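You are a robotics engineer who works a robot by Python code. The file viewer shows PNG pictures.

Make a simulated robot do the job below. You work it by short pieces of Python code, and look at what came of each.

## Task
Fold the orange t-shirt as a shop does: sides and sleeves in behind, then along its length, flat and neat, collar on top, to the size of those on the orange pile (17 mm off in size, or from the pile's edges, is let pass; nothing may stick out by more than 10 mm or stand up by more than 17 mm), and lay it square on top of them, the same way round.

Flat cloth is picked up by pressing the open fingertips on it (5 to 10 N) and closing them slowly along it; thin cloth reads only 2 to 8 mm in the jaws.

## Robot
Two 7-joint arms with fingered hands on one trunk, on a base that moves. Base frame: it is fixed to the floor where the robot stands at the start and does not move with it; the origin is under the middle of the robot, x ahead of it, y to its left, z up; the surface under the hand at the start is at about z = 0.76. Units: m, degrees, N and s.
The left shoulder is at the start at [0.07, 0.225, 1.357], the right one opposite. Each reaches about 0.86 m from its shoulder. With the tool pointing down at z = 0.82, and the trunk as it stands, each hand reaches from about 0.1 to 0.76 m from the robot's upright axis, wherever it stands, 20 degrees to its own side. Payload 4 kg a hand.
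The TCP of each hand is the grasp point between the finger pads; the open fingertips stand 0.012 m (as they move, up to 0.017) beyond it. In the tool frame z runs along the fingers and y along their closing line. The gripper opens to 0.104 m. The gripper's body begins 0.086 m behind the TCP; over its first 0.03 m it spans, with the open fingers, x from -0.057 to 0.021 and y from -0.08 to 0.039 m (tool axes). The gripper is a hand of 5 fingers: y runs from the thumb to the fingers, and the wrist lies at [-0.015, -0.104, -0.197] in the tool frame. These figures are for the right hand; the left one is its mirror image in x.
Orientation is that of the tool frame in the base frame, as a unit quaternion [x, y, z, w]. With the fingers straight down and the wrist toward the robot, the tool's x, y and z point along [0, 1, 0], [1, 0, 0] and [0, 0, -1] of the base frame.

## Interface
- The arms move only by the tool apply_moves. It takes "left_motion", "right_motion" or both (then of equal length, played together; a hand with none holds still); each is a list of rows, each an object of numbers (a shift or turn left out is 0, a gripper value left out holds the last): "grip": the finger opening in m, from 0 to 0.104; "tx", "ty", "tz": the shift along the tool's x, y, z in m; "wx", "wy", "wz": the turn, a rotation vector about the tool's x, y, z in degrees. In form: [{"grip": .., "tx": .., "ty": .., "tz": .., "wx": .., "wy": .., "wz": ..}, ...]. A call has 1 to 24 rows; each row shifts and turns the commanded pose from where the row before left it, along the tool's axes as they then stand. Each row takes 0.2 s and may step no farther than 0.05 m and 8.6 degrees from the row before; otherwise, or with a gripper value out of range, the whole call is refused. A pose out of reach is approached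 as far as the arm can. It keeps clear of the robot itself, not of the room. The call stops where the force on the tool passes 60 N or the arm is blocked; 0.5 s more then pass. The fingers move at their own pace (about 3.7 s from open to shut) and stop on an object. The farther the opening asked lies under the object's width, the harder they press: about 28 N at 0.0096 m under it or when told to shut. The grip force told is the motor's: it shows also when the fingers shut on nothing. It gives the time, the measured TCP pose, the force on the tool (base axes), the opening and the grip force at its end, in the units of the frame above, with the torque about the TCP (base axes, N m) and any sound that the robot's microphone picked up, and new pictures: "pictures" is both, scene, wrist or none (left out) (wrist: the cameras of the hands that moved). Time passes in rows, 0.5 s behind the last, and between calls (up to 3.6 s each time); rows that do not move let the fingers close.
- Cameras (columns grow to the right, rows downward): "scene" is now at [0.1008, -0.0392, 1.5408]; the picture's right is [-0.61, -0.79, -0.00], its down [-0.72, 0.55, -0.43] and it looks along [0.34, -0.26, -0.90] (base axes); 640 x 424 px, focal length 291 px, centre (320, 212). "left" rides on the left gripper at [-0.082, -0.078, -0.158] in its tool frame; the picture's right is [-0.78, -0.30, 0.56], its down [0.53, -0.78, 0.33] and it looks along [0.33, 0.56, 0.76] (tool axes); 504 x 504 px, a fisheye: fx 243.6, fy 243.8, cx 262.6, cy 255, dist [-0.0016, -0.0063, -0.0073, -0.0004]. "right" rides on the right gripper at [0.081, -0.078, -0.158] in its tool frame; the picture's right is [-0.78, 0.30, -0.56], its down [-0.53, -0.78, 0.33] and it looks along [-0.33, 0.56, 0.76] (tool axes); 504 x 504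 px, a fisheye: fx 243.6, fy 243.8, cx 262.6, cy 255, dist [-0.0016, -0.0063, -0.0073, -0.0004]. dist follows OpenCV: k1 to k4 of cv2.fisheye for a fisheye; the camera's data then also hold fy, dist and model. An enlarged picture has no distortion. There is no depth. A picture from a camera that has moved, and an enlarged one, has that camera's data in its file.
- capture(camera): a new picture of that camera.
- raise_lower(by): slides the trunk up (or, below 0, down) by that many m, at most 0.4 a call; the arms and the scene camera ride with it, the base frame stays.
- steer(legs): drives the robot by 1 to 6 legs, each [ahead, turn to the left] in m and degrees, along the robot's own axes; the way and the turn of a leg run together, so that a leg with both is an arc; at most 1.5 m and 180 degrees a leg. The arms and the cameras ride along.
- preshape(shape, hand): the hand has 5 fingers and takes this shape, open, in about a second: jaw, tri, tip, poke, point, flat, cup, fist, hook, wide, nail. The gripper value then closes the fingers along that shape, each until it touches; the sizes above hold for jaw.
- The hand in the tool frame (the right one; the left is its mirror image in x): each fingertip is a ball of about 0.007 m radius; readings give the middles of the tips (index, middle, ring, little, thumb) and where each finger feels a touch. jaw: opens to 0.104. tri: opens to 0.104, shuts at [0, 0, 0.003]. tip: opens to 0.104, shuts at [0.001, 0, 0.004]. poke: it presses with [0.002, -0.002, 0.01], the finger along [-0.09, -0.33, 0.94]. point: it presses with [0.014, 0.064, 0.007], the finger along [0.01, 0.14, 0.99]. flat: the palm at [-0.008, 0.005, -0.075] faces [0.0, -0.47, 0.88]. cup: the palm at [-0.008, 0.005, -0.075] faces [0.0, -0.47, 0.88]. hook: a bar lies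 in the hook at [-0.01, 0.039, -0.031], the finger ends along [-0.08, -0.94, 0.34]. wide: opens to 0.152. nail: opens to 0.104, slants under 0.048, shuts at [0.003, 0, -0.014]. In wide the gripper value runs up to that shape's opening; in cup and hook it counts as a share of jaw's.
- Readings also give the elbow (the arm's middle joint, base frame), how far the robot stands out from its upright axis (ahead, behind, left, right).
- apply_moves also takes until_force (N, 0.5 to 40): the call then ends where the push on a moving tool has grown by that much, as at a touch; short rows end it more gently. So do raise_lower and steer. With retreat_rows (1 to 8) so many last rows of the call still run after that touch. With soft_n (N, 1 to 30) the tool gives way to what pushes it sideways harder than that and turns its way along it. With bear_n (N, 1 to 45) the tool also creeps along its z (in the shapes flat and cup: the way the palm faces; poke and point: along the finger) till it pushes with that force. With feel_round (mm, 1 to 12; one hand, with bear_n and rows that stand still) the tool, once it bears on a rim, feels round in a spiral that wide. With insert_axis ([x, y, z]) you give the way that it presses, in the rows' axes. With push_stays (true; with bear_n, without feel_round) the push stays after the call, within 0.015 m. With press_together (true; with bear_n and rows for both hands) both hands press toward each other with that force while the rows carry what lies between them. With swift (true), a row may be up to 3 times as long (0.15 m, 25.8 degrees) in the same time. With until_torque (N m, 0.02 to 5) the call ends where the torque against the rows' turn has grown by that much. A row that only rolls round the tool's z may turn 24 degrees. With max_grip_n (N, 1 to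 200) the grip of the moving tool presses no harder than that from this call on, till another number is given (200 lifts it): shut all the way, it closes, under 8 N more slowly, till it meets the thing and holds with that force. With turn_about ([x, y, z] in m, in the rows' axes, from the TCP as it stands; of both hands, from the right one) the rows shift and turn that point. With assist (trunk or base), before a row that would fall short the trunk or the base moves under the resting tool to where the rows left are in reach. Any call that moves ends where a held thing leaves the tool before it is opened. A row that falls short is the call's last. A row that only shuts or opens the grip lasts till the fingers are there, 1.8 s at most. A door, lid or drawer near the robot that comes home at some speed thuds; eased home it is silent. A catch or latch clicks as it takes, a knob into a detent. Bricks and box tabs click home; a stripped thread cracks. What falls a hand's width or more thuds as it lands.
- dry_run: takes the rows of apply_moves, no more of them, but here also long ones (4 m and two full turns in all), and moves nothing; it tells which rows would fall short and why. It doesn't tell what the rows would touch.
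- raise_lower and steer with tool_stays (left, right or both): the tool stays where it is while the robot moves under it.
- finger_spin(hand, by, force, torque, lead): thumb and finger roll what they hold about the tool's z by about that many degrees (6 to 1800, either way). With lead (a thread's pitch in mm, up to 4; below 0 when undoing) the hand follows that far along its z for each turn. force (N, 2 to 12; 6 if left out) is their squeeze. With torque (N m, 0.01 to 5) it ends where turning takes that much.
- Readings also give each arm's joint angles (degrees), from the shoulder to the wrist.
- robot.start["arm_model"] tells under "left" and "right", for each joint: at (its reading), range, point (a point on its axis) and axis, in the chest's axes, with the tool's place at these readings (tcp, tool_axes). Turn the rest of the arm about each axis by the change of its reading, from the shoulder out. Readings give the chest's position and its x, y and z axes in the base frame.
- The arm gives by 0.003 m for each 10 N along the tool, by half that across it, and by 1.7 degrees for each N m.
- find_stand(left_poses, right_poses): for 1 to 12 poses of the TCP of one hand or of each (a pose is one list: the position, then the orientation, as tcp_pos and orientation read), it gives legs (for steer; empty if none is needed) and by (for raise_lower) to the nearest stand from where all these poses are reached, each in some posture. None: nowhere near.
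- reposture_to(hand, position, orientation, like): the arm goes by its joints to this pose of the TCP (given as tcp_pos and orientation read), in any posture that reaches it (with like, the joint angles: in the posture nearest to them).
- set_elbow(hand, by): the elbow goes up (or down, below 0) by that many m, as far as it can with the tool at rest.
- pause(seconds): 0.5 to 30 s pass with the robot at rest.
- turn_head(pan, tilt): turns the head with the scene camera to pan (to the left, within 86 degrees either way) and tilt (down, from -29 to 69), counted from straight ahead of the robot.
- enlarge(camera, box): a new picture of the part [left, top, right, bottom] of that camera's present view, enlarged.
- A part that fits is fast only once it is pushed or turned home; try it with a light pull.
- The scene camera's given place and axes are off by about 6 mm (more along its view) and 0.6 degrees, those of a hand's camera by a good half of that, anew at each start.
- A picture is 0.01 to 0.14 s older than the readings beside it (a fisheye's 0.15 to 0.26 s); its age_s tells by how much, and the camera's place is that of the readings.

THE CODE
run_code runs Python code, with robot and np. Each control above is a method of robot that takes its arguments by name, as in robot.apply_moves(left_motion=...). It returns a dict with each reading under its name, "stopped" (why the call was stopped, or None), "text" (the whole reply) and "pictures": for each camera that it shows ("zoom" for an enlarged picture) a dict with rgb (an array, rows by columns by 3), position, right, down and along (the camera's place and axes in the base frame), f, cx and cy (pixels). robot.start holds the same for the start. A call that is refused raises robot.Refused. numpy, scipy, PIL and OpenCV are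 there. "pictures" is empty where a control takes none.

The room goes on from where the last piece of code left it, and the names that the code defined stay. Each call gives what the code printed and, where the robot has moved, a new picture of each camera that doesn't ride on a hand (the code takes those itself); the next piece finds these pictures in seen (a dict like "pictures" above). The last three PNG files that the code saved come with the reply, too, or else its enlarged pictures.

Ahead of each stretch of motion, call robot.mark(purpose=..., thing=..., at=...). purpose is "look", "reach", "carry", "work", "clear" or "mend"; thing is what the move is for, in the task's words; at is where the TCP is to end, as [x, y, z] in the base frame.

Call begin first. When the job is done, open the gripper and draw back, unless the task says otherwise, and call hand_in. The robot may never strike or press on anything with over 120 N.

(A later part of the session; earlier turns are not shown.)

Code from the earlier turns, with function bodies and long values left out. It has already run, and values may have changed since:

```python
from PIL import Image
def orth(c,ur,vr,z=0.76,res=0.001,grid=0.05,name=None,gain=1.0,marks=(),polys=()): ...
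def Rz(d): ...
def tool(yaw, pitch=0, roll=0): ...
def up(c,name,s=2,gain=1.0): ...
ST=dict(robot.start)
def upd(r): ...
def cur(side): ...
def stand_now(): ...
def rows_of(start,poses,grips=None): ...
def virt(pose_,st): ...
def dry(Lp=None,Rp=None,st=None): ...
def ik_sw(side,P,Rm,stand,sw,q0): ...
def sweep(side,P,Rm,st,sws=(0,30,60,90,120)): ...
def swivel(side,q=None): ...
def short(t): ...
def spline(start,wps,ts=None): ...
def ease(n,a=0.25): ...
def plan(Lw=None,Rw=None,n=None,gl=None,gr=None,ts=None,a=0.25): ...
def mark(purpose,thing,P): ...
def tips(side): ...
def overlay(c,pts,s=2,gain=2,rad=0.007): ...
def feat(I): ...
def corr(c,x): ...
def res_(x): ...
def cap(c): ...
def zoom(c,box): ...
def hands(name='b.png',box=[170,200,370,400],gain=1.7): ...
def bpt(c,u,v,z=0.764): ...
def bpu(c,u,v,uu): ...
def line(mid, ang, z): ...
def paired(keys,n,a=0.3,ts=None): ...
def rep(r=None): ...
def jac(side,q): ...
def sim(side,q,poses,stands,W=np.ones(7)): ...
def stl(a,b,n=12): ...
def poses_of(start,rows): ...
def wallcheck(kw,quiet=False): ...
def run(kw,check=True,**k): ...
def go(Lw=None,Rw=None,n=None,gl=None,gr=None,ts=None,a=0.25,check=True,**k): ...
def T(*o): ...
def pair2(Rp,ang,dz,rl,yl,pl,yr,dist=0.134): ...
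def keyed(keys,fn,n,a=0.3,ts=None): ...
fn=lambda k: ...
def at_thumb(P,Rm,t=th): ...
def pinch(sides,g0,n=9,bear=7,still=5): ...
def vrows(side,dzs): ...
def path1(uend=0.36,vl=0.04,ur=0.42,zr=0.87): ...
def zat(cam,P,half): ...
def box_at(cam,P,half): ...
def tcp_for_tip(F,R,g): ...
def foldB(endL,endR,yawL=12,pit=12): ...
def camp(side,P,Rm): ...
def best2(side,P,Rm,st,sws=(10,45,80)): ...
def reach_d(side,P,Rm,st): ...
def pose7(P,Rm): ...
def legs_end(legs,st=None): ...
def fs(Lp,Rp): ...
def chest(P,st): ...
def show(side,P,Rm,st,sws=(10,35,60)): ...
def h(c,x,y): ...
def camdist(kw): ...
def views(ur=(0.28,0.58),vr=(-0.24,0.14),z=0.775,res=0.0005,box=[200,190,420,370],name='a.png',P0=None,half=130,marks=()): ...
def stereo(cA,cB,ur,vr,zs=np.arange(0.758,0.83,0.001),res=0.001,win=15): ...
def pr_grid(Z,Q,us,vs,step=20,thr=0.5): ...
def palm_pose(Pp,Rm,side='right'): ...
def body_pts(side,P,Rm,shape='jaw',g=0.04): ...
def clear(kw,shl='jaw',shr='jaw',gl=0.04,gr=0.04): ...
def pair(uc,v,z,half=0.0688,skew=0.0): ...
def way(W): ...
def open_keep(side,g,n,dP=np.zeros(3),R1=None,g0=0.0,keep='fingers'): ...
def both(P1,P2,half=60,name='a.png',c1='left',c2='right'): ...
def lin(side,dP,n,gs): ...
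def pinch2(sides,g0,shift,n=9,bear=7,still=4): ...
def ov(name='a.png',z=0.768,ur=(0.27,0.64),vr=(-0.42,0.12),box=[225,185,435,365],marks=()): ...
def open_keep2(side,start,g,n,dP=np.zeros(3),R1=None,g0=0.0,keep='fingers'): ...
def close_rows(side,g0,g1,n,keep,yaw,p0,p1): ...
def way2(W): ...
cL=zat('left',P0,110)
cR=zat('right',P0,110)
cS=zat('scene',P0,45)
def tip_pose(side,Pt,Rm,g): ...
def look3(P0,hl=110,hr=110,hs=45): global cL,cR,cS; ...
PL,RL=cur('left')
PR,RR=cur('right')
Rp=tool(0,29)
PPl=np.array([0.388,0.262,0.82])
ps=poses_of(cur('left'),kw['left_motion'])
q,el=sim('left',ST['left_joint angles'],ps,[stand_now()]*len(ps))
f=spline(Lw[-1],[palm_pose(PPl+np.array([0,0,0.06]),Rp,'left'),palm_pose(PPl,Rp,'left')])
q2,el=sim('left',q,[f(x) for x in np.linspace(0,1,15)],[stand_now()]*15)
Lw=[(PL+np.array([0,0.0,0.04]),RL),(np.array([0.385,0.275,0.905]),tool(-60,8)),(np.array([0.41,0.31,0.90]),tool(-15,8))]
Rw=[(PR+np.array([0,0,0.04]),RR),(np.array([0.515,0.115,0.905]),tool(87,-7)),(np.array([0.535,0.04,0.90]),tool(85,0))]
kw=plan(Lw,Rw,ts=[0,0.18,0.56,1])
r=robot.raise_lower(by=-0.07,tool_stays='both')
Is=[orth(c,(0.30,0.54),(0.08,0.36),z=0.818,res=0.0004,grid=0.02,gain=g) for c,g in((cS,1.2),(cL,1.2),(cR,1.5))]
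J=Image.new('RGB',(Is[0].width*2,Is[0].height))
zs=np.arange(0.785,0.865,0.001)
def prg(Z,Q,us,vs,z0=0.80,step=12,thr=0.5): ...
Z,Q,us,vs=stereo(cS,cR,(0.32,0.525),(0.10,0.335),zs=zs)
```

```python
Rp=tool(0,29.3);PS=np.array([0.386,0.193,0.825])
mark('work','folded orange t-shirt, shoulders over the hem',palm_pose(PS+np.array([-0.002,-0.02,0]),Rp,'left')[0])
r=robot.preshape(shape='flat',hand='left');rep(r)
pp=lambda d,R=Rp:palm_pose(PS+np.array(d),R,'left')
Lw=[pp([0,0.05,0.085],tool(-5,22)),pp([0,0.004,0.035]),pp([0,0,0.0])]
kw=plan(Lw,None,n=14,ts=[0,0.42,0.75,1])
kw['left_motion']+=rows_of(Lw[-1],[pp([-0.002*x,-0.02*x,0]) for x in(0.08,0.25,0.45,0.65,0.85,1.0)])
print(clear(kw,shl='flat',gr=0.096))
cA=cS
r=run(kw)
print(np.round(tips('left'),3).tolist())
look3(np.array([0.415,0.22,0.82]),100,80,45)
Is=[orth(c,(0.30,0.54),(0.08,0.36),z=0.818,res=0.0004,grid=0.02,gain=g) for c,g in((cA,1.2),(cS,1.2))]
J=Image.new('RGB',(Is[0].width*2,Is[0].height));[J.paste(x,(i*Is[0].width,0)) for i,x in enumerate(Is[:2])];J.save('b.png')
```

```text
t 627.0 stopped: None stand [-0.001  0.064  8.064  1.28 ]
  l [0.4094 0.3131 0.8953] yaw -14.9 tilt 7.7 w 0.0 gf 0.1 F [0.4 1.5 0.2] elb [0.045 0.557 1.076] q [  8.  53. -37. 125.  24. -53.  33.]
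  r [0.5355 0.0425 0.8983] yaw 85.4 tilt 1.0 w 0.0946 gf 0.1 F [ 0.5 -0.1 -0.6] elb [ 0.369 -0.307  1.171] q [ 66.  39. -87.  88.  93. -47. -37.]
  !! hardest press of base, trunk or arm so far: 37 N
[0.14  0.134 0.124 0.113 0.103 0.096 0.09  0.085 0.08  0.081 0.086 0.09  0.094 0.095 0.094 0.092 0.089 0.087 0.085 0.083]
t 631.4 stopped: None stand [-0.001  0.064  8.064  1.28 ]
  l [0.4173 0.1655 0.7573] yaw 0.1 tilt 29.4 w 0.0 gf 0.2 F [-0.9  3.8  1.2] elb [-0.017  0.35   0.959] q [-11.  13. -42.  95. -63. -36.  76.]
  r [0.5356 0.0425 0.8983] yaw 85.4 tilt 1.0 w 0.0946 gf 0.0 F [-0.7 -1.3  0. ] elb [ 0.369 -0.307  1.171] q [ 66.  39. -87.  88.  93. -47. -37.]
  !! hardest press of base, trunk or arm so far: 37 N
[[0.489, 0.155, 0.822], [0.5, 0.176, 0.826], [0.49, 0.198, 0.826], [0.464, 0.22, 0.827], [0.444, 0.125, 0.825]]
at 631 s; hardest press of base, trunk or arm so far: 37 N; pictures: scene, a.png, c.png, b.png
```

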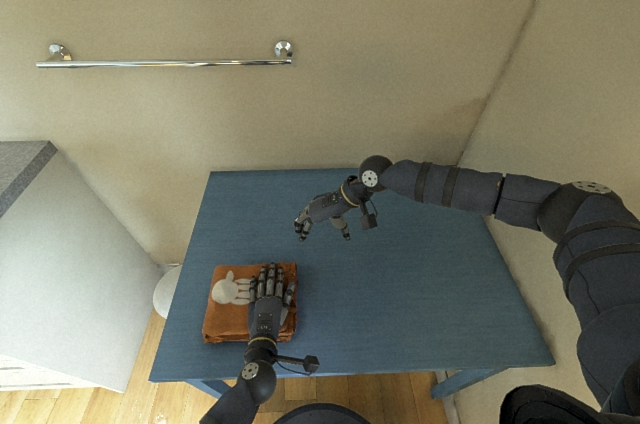

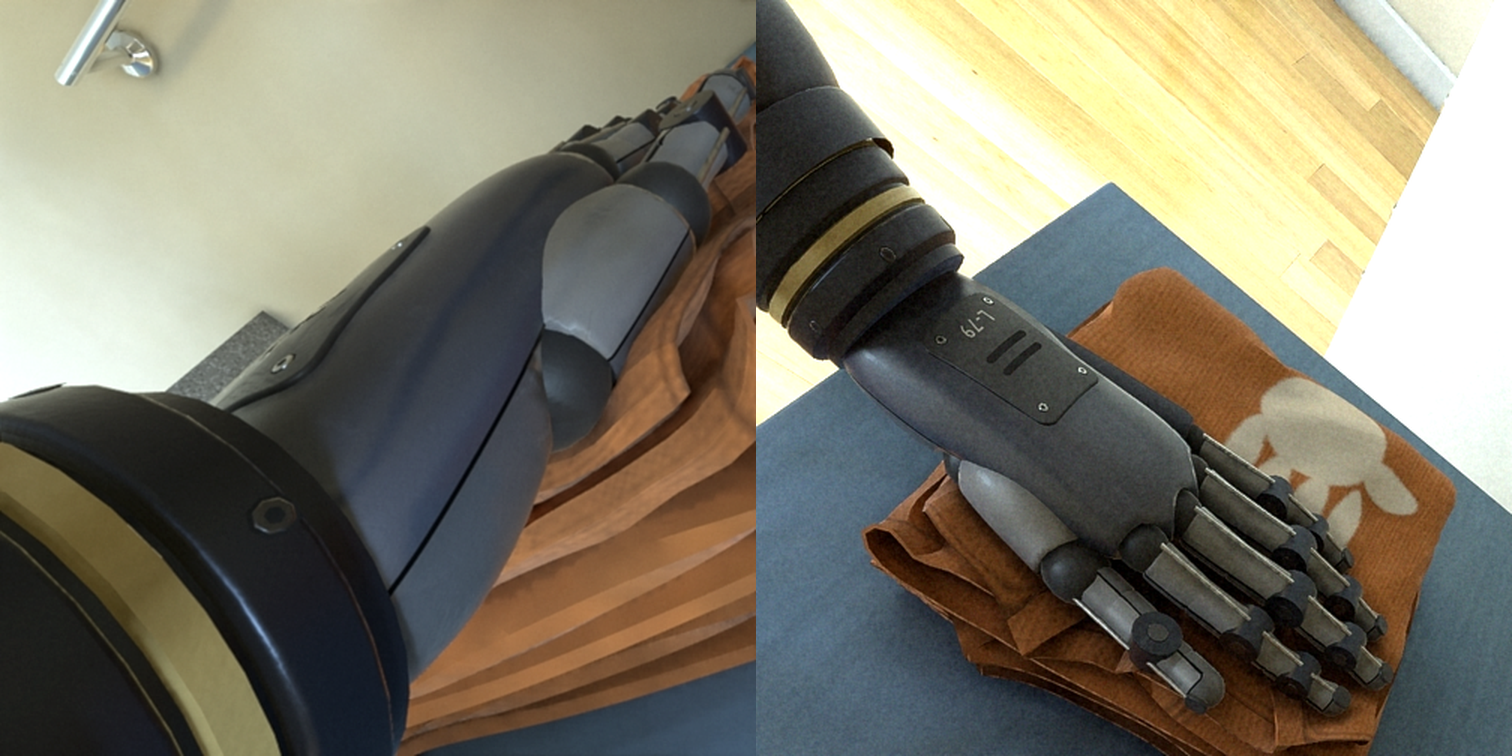

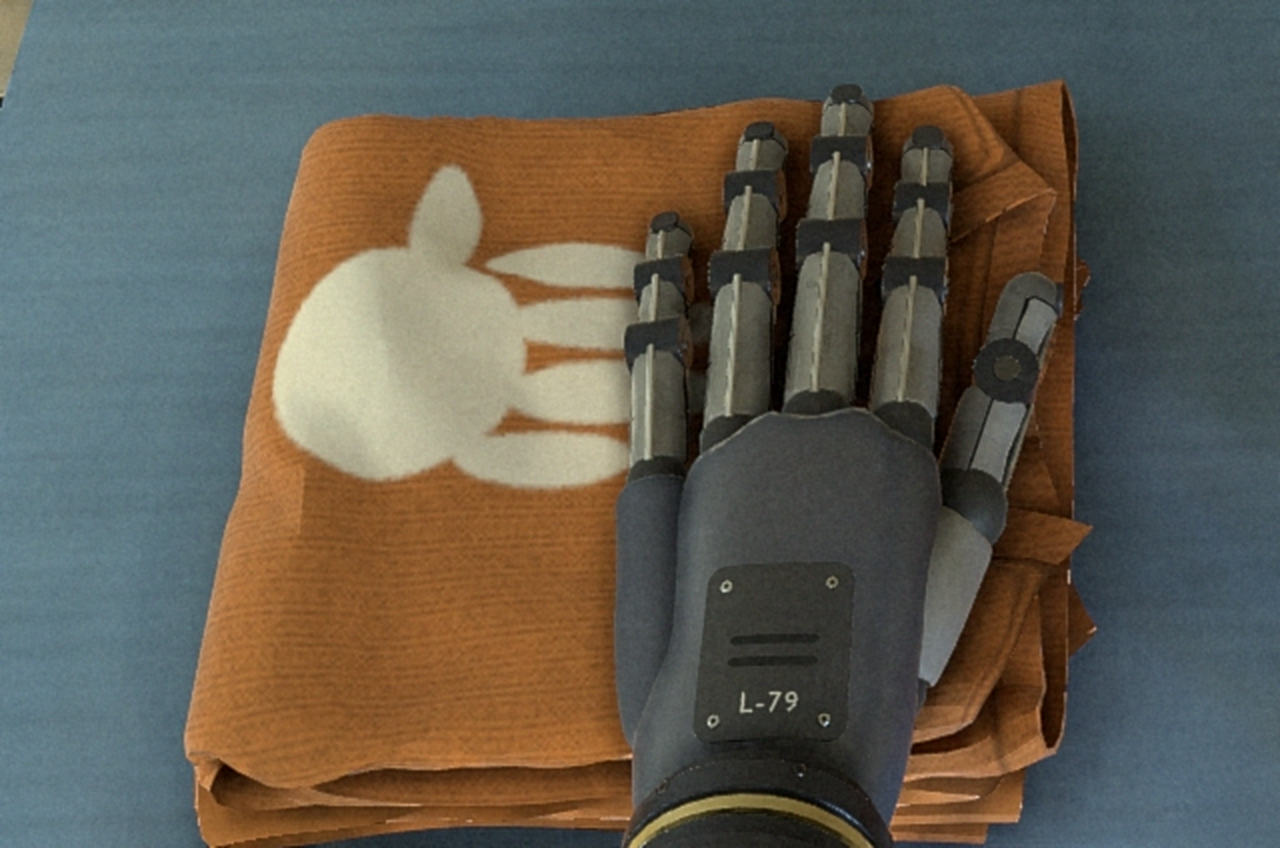

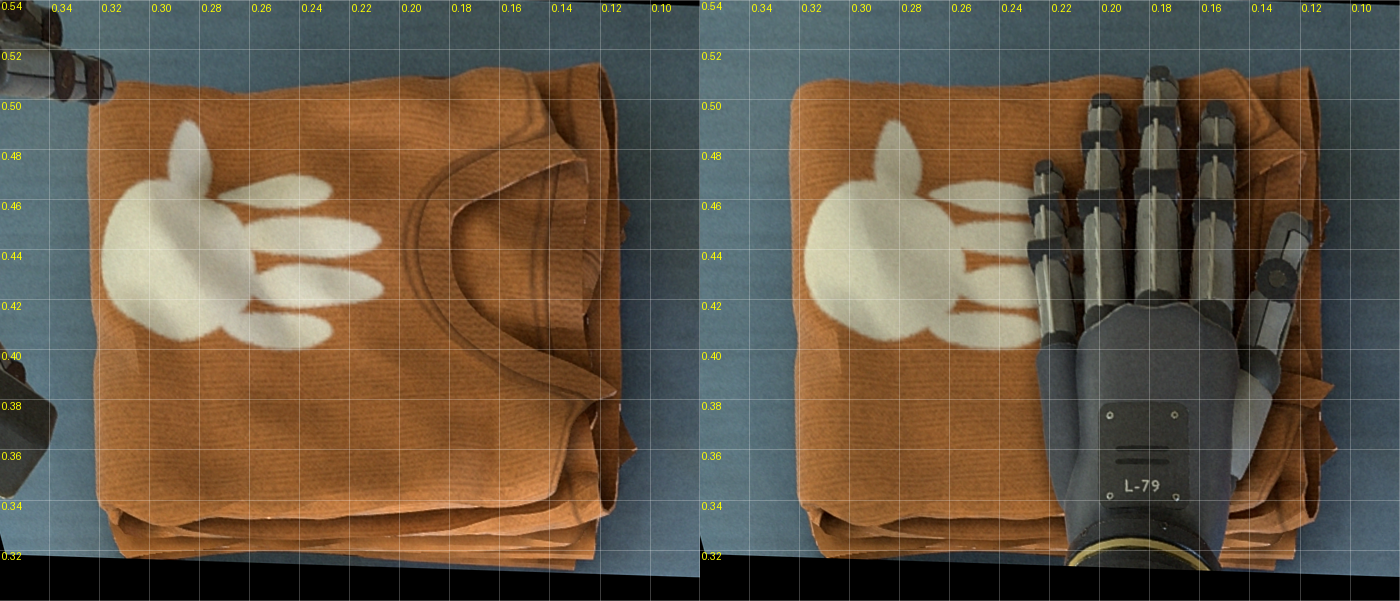

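```python
kw=dict(left_motion=rows_of(cur('left'),[pp([-0.002,-0.0205,-0.002]),pp([-0.002,-0.021,-0.004])]+[pp([-0.002,-0.021-0.012*x,-0.004]) for x in(0.2,0.45,0.75,1.0)]))
cA=cS
r=run(kw)
look3(np.array([0.415,0.22,0.82]),100,80,45)
Is=[orth(c,(0.30,0.54),(0.08,0.36),z=0.815,res=0.0004,grid=0.02,gain=g) for c,g in((cA,1.2),(cS,1.2))]
J=Image.new('RGB',(Is[0].width*2,Is[0].height));[J.paste(x,(i*Is[0].width,0)) for i,x in enumerate(Is[:2])];J.save('b.png')
```

```text
t 633.1 stopped: None stand [-0.001  0.064  8.064  1.28 ]
  l [0.4156 0.1523 0.753 ] yaw 0.2 tilt 29.3 w 0.0 gf 0.1 F [0.1 3.5 2.7] elb [-0.017  0.34   0.957] q [-11.  11. -42.  94. -65. -36.  77.]
  r [0.5355 0.0426 0.8983] yaw 85.4 tilt 1.0 w 0.0946 gf 0.1 F [-0.7 -1.4  0. ] elb [ 0.369 -0.307  1.171] q [ 66.  39. -87.  88.  93. -47. -37.]
  !! hardest press of base, trunk or arm so far: 37 N
at 633 s; hardest press of base, trunk or arm so far: 37 N; pictures: scene, a.png, c.png, b.png
```

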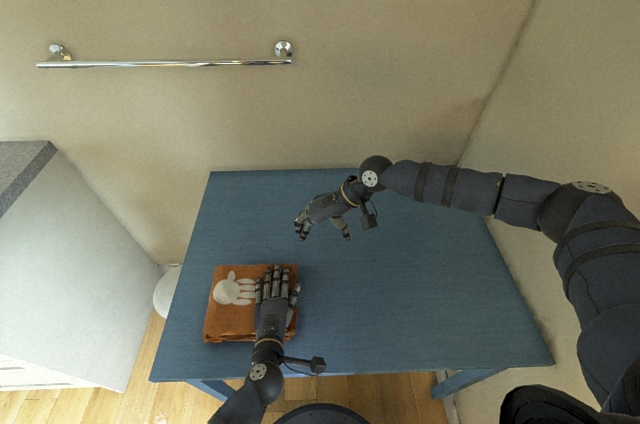

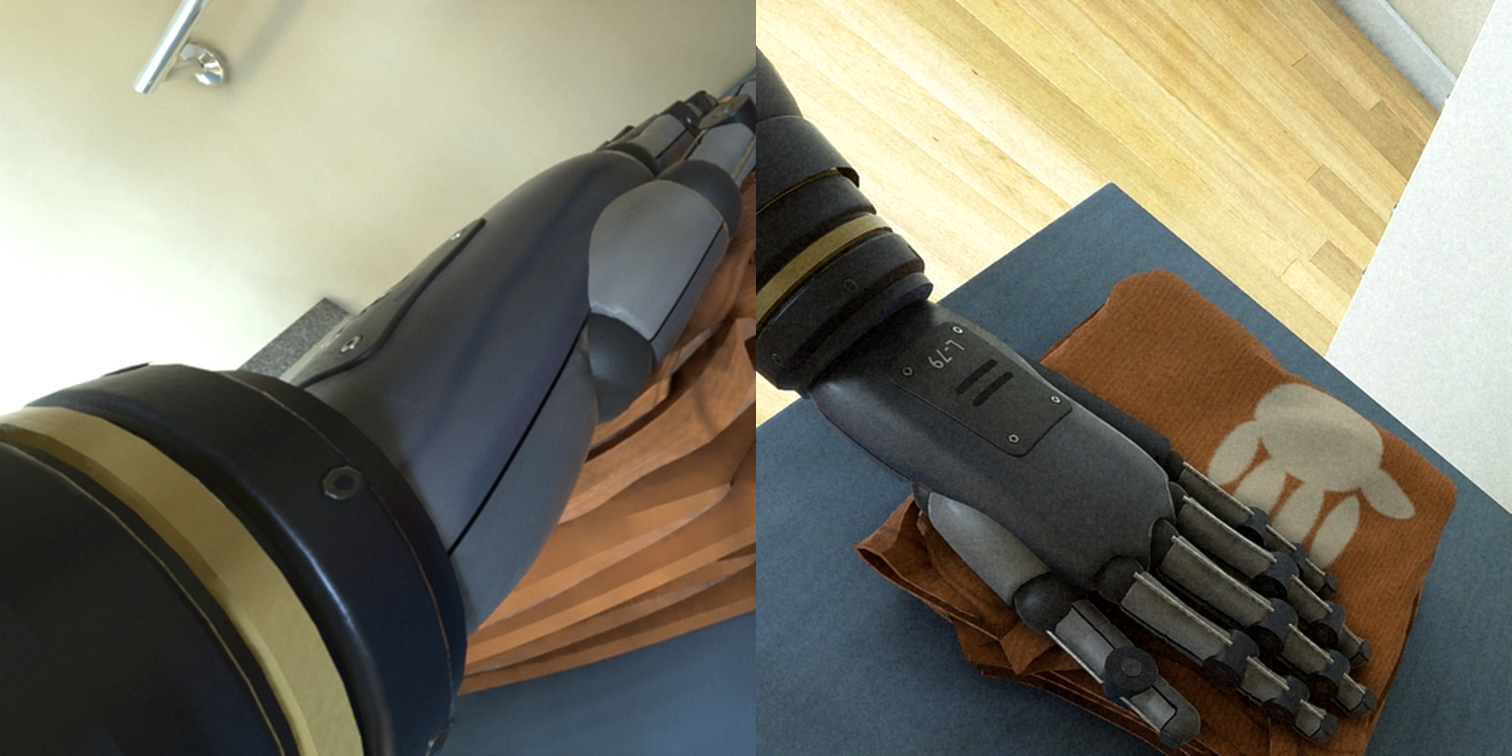

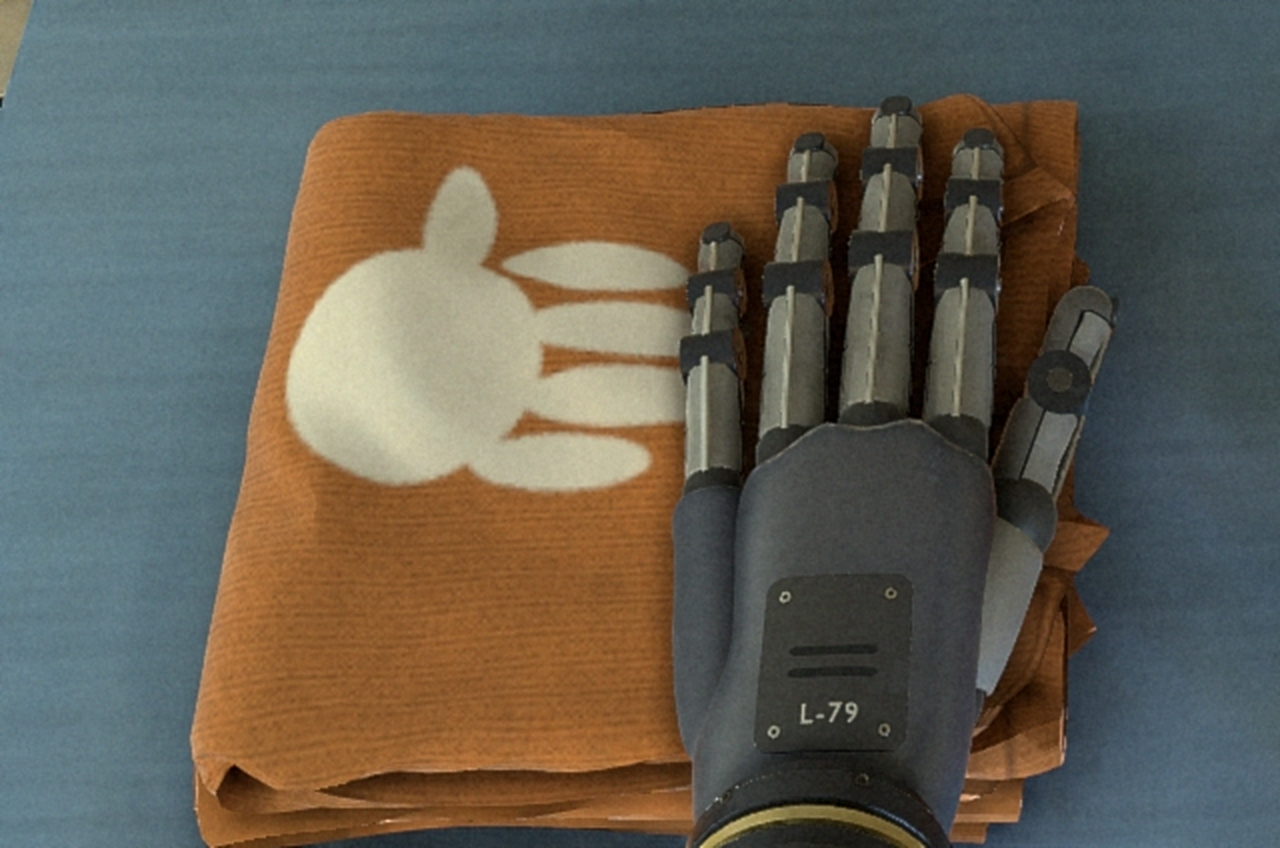

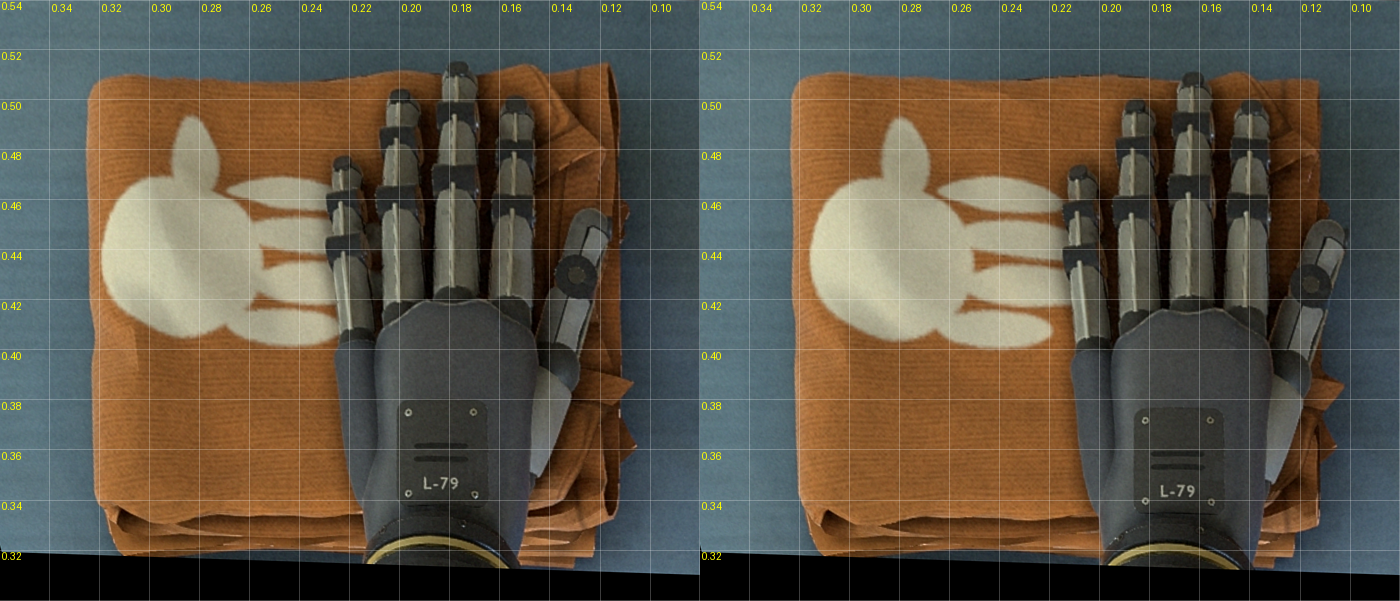

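```python
pq=lambda u,v,z,R=Rp:palm_pose([u,v,z],R,'left')
Lw=[pq(0.384,0.162,0.846),pq(0.385,0.215,0.86),pq(0.386,0.262,0.85),pq(0.386,0.262,0.824)]
kw=plan(Lw,None,n=12,ts=[0,0.22,0.5,0.76,1])
kw['left_motion']+=rows_of(Lw[-1],[pq(0.386,0.262-0.024*x,0.824-0.001*x) for x in(0.1,0.3,0.55,0.8,1.0)])
cA=cS
r=run(kw)
look3(np.array([0.415,0.22,0.82]),100,80,45)
def ab(z=0.815):
    Is=[orth(c,(0.30,0.54),(0.08,0.36),z=z,res=0.0004,grid=0.02,gain=g) for c,g in((cA,1.2),(cS,1.2))]
    J=Image.new('RGB',(Is[0].width*2,Is[0].height));[J.paste(x,(i*Is[0].width,0)) for i,x in enumerate(Is[:2])];J.save('b.png')
ab()
```

```text
t 637.6 stopped: None stand [-0.001  0.064  8.064  1.28 ]
  l [0.4196 0.2303 0.7553] yaw -0.2 tilt 29.4 w 0.0 gf 0.1 F [-1.1  4.1  3.7] elb [-0.027  0.391  0.97 ] q [-12.  20. -36.  98. -58. -29.  76.]
  r [0.5355 0.0426 0.8983] yaw 85.4 tilt 1.0 w 0.0946 gf 0.2 F [-0.1 -1.5  0.7] elb [ 0.369 -0.307  1.171] q [ 66.  39. -87.  88.  93. -47. -37.]
  !! hardest press of base, trunk or arm so far: 37 N
at 638 s; hardest press of base, trunk or arm so far: 37 N; pictures: scene, a.png, c.png, b.png
```

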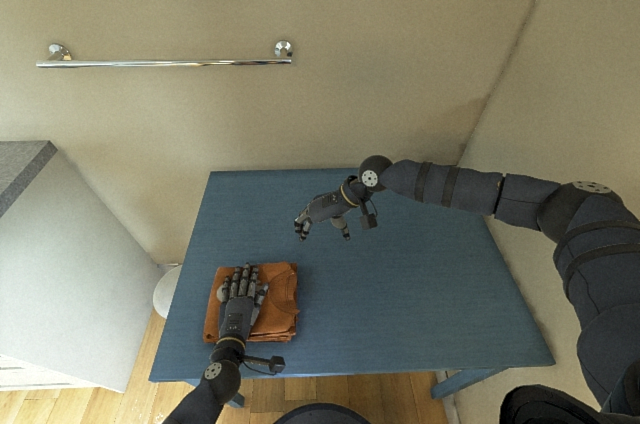

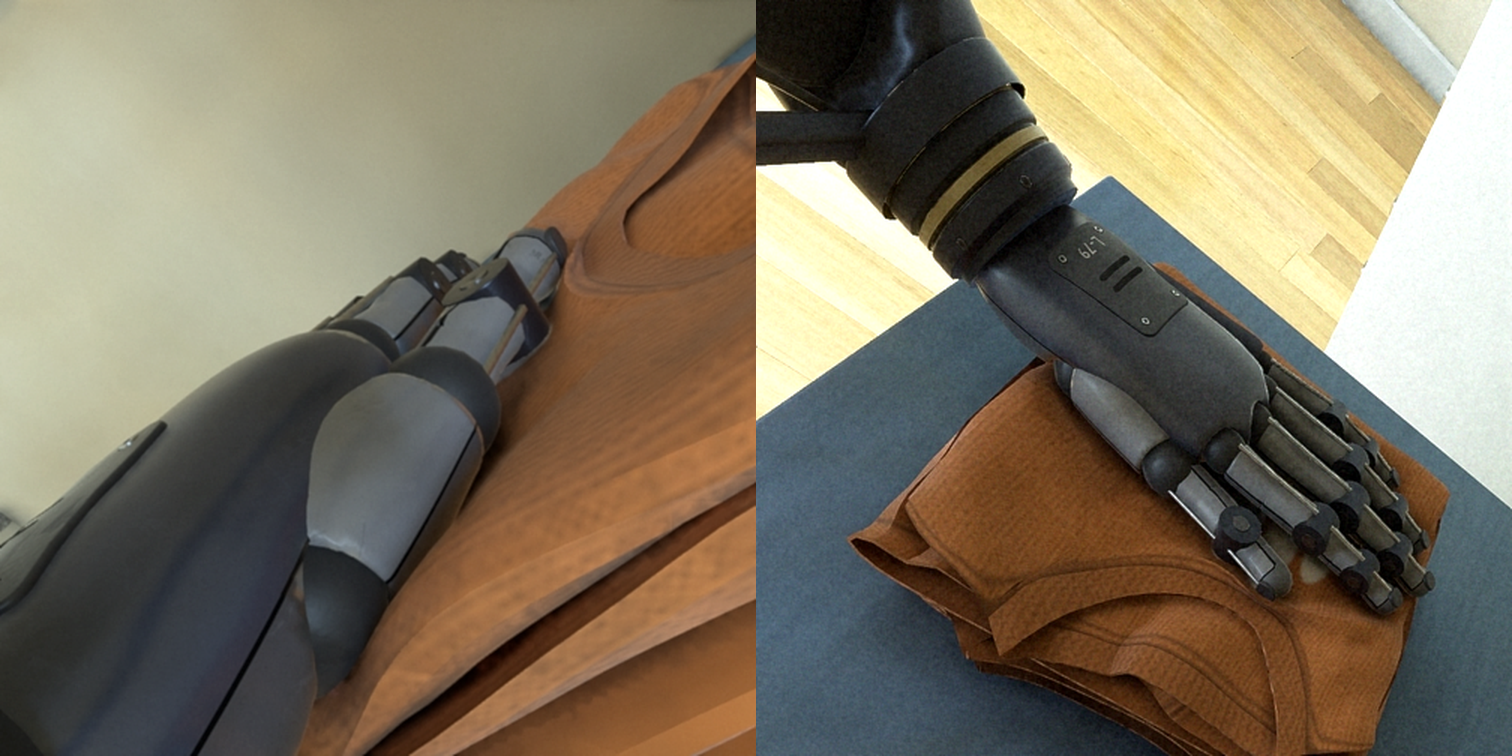

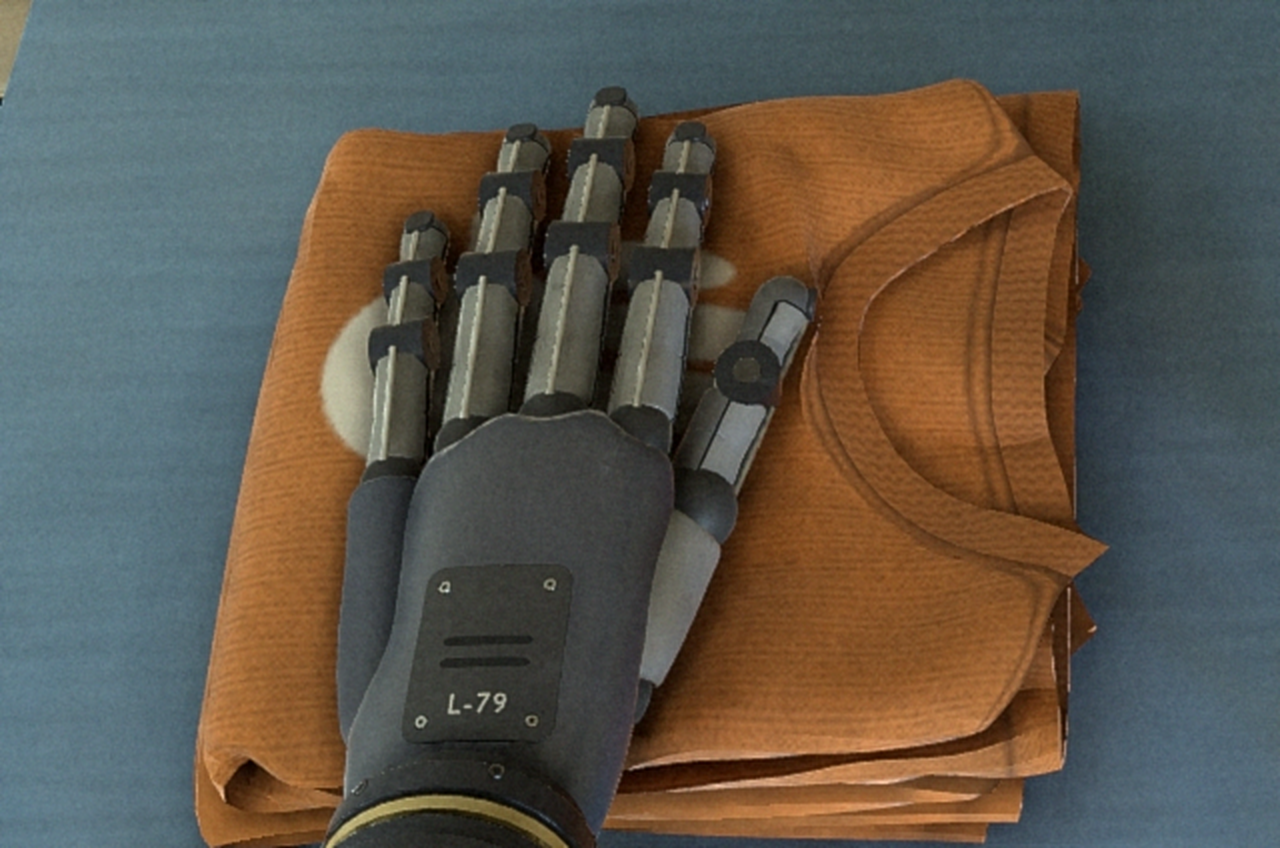

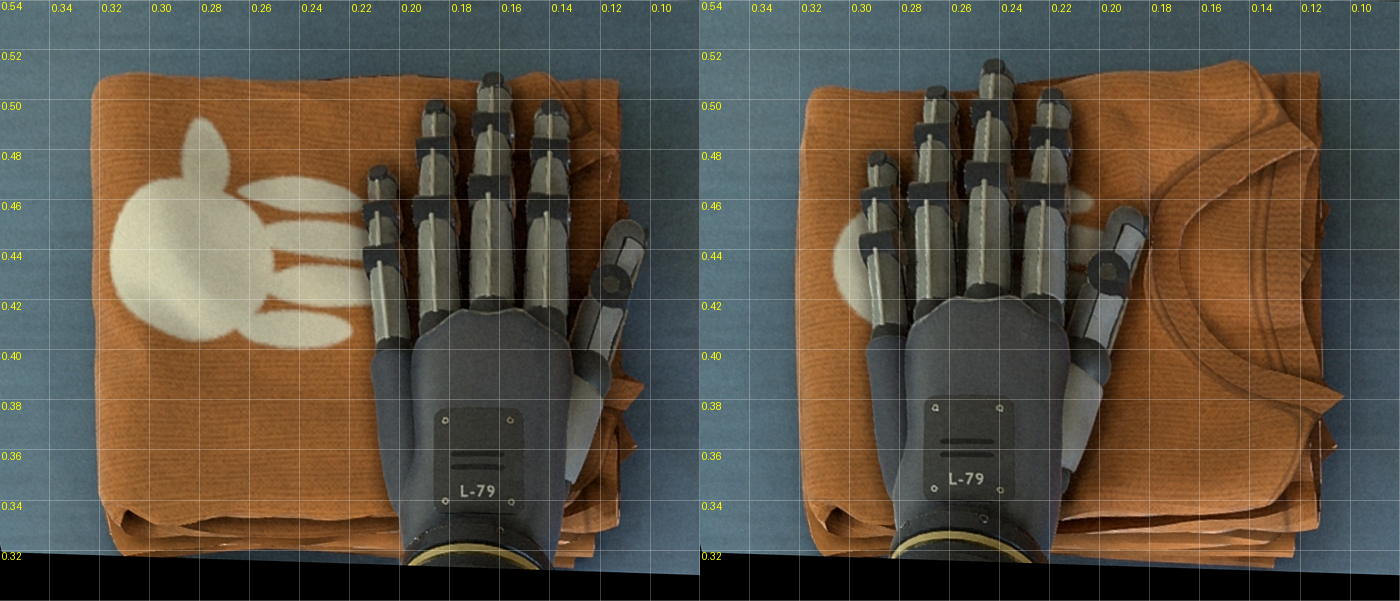

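```python
kw=dict(left_motion=rows_of(cur('left'),[pq(0.386,0.238-0.058*x,0.823-0.0025*min(1,2*x)) for x in ease(11,0.2)]))
cA=cS
r=run(kw)
look3(np.array([0.415,0.22,0.82]),100,80,45);ab()
```

```text
t 640.3 stopped: None stand [-0.001  0.064  8.064  1.28 ]
  l [0.4175 0.1714 0.7529] yaw -0.1 tilt 29.3 w 0.096 gf 0.1 F [-0.1  4.1  4.1] elb [-0.024  0.345  0.959] q [-12.  12. -39.  95. -63. -32.  75.]
  r [0.5354 0.0427 0.8984] yaw 85.4 tilt 1.0 w 0.0946 gf 0.1 F [-0.1 -1.4  0.6] elb [ 0.369 -0.307  1.171] q [ 66.  39. -87.  88.  93. -47. -37.]
  !! hardest press of base, trunk or arm so far: 37 N
at 640 s; hardest press of base, trunk or arm so far: 37 N; pictures: scene, a.png, c.png, b.png
```

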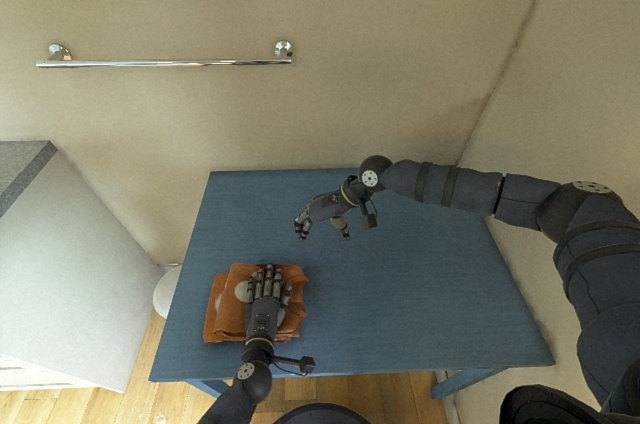

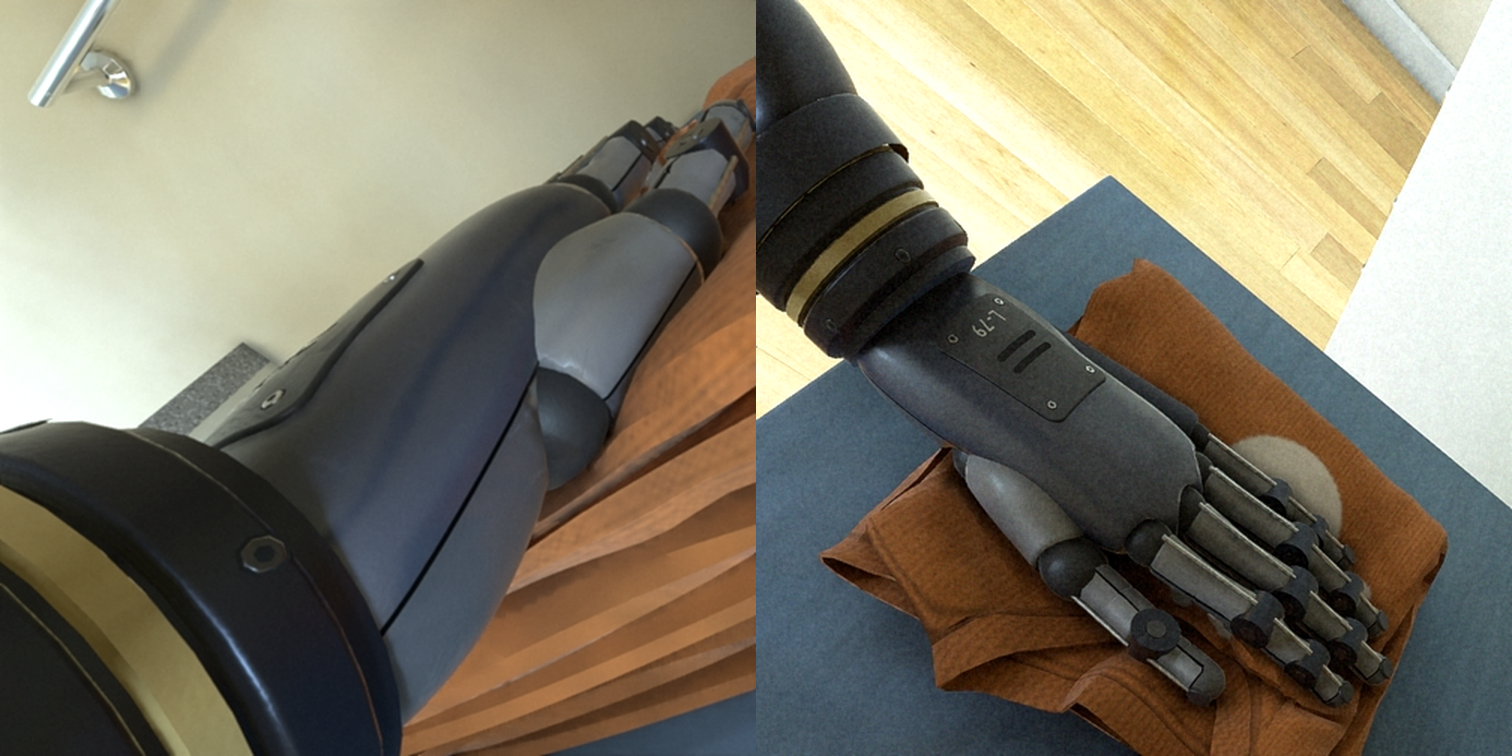

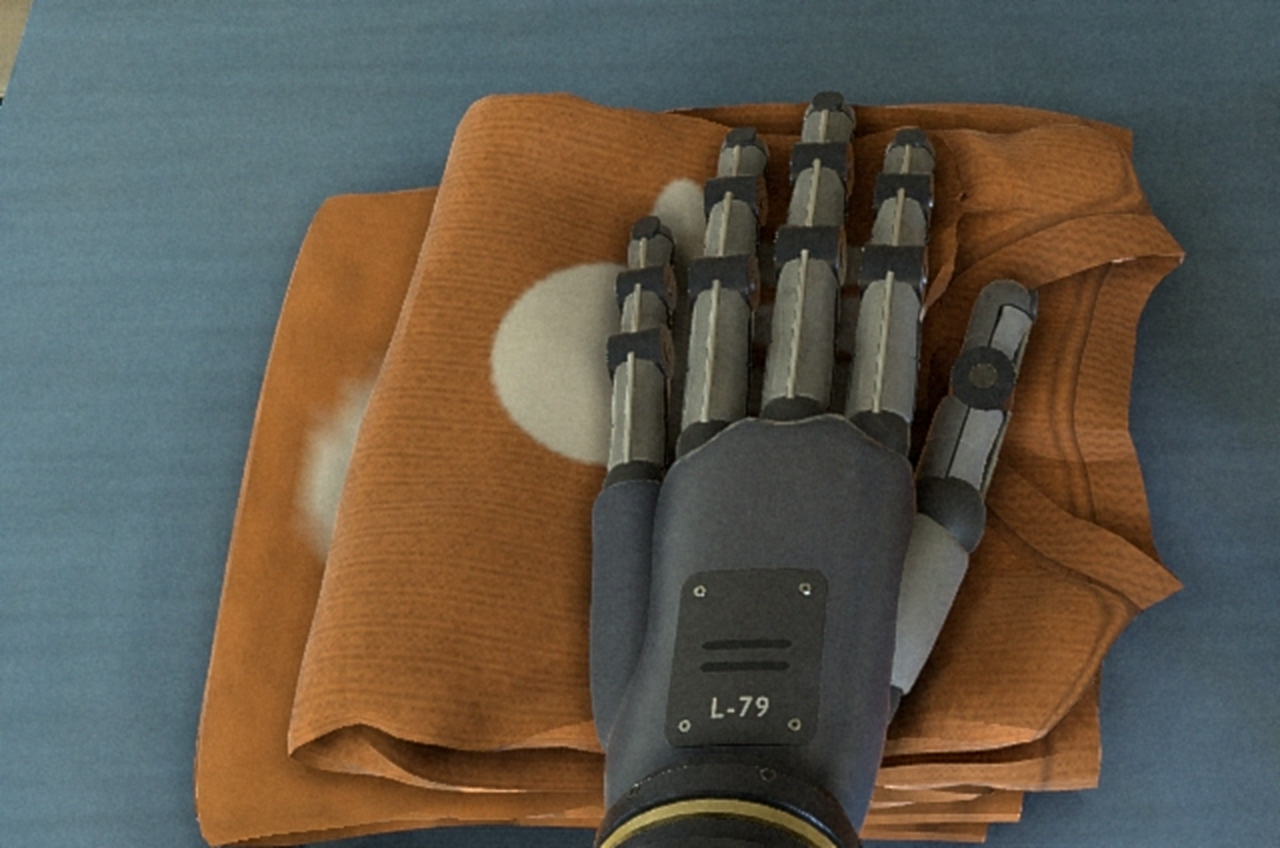

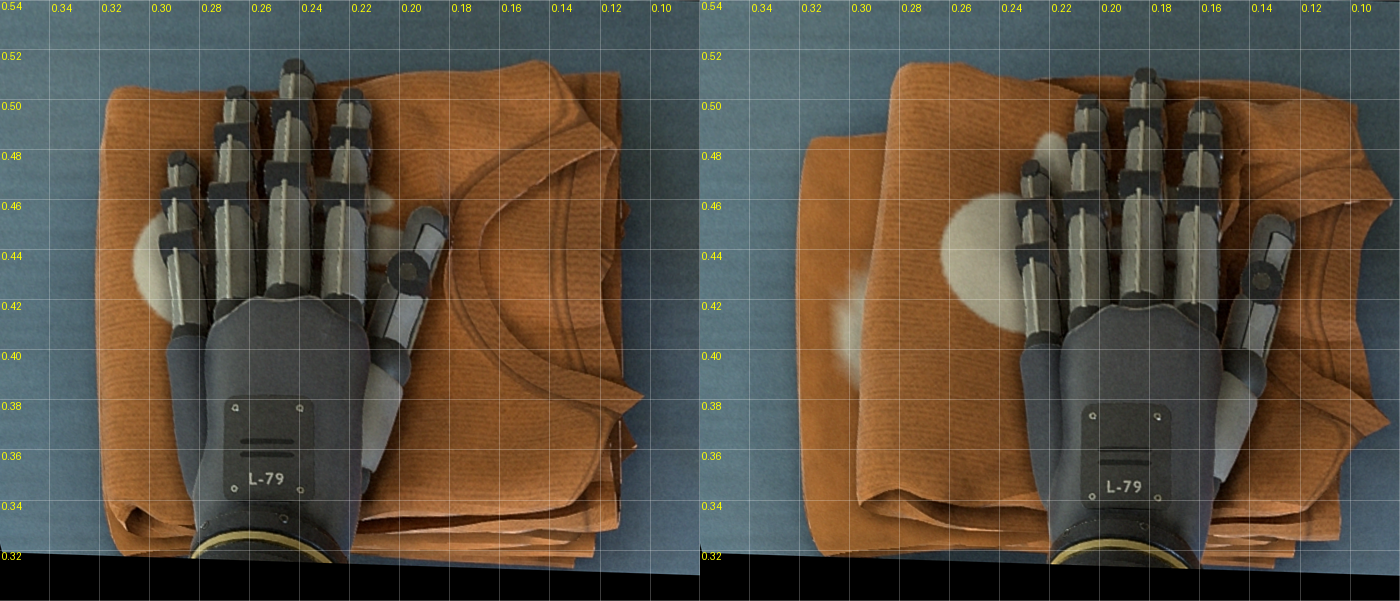

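```python
mark('mend','folded orange t-shirt, square on the pile',pq(0.386,0.207,0.818)[0])
r=robot.apply_moves(left_motion=[{}]*5,bear_n=10,push_stays=True);rep(r)
def slide(dv,du,dyaw,n,C,bear):
    P,Rm=cur('left');C=np.array([C[0],C[1],P[2]]);ps=[]
    for x in ease(n,0.2):
        Q=Rz(dyaw*x);ps.append((C+Q@(P-C)+np.array([du,dv,0])*x,Q@Rm))
    r=robot.apply_moves(left_motion=rows_of((P,Rm),ps)+[{}],bear_n=bear,push_stays=True);rep(r)
cA=cS
slide(0.02,0.0,3,9,(0.41,0.18),10)
print(np.round(tips('left'),3).tolist())
look3(np.array([0.415,0.22,0.82]),100,80,45);ab()
```

```text
t 641.8 stopped: None stand [-0.001  0.064  8.064  1.28 ]
  l [0.4176 0.1711 0.7512] yaw -0.1 tilt 29.5 w 0.0 gf 0.0 F [-0.6  3.8 10.4] elb [-0.024  0.343  0.959] q [-12.  12. -38.  94. -64. -31.  76.]
  r [0.5349 0.0427 0.8985] yaw 85.4 tilt 1.0 w 0.0946 gf 0.0 F [-0.1 -1.4  0.6] elb [ 0.369 -0.307  1.171] q [ 66.  39. -87.  88.  93. -47. -37.]
  !! hardest press of base, trunk or arm so far: 37 N
t 644.4 stopped: None stand [-0.001  0.063  8.064  1.28 ]
  l [0.4174 0.187  0.7508] yaw 2.5 tilt 29.4 w 0.0 gf 0.0 F [-0.6 -2.9  9.6] elb [-0.028  0.343  0.959] q [-13.  12. -37.  95. -65. -33.  76.]
  r [0.5351 0.0417 0.8985] yaw 85.4 tilt 1.0 w 0.0946 gf 0.0 F [-0.1 -1.5  0.7] elb [ 0.369 -0.307  1.171] q [ 66.  39. -87.  88.  93. -47. -37.]
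  !! hardest press of base, trunk or arm so far: 37 N
[[0.489, 0.178, 0.818], [0.499, 0.201, 0.82], [0.489, 0.222, 0.819], [0.463, 0.243, 0.82], [0.447, 0.151, 0.82]]
at 644 s; hardest press of base, trunk or arm so far: 37 N; pictures: scene, a.png, c.png, b.png
```

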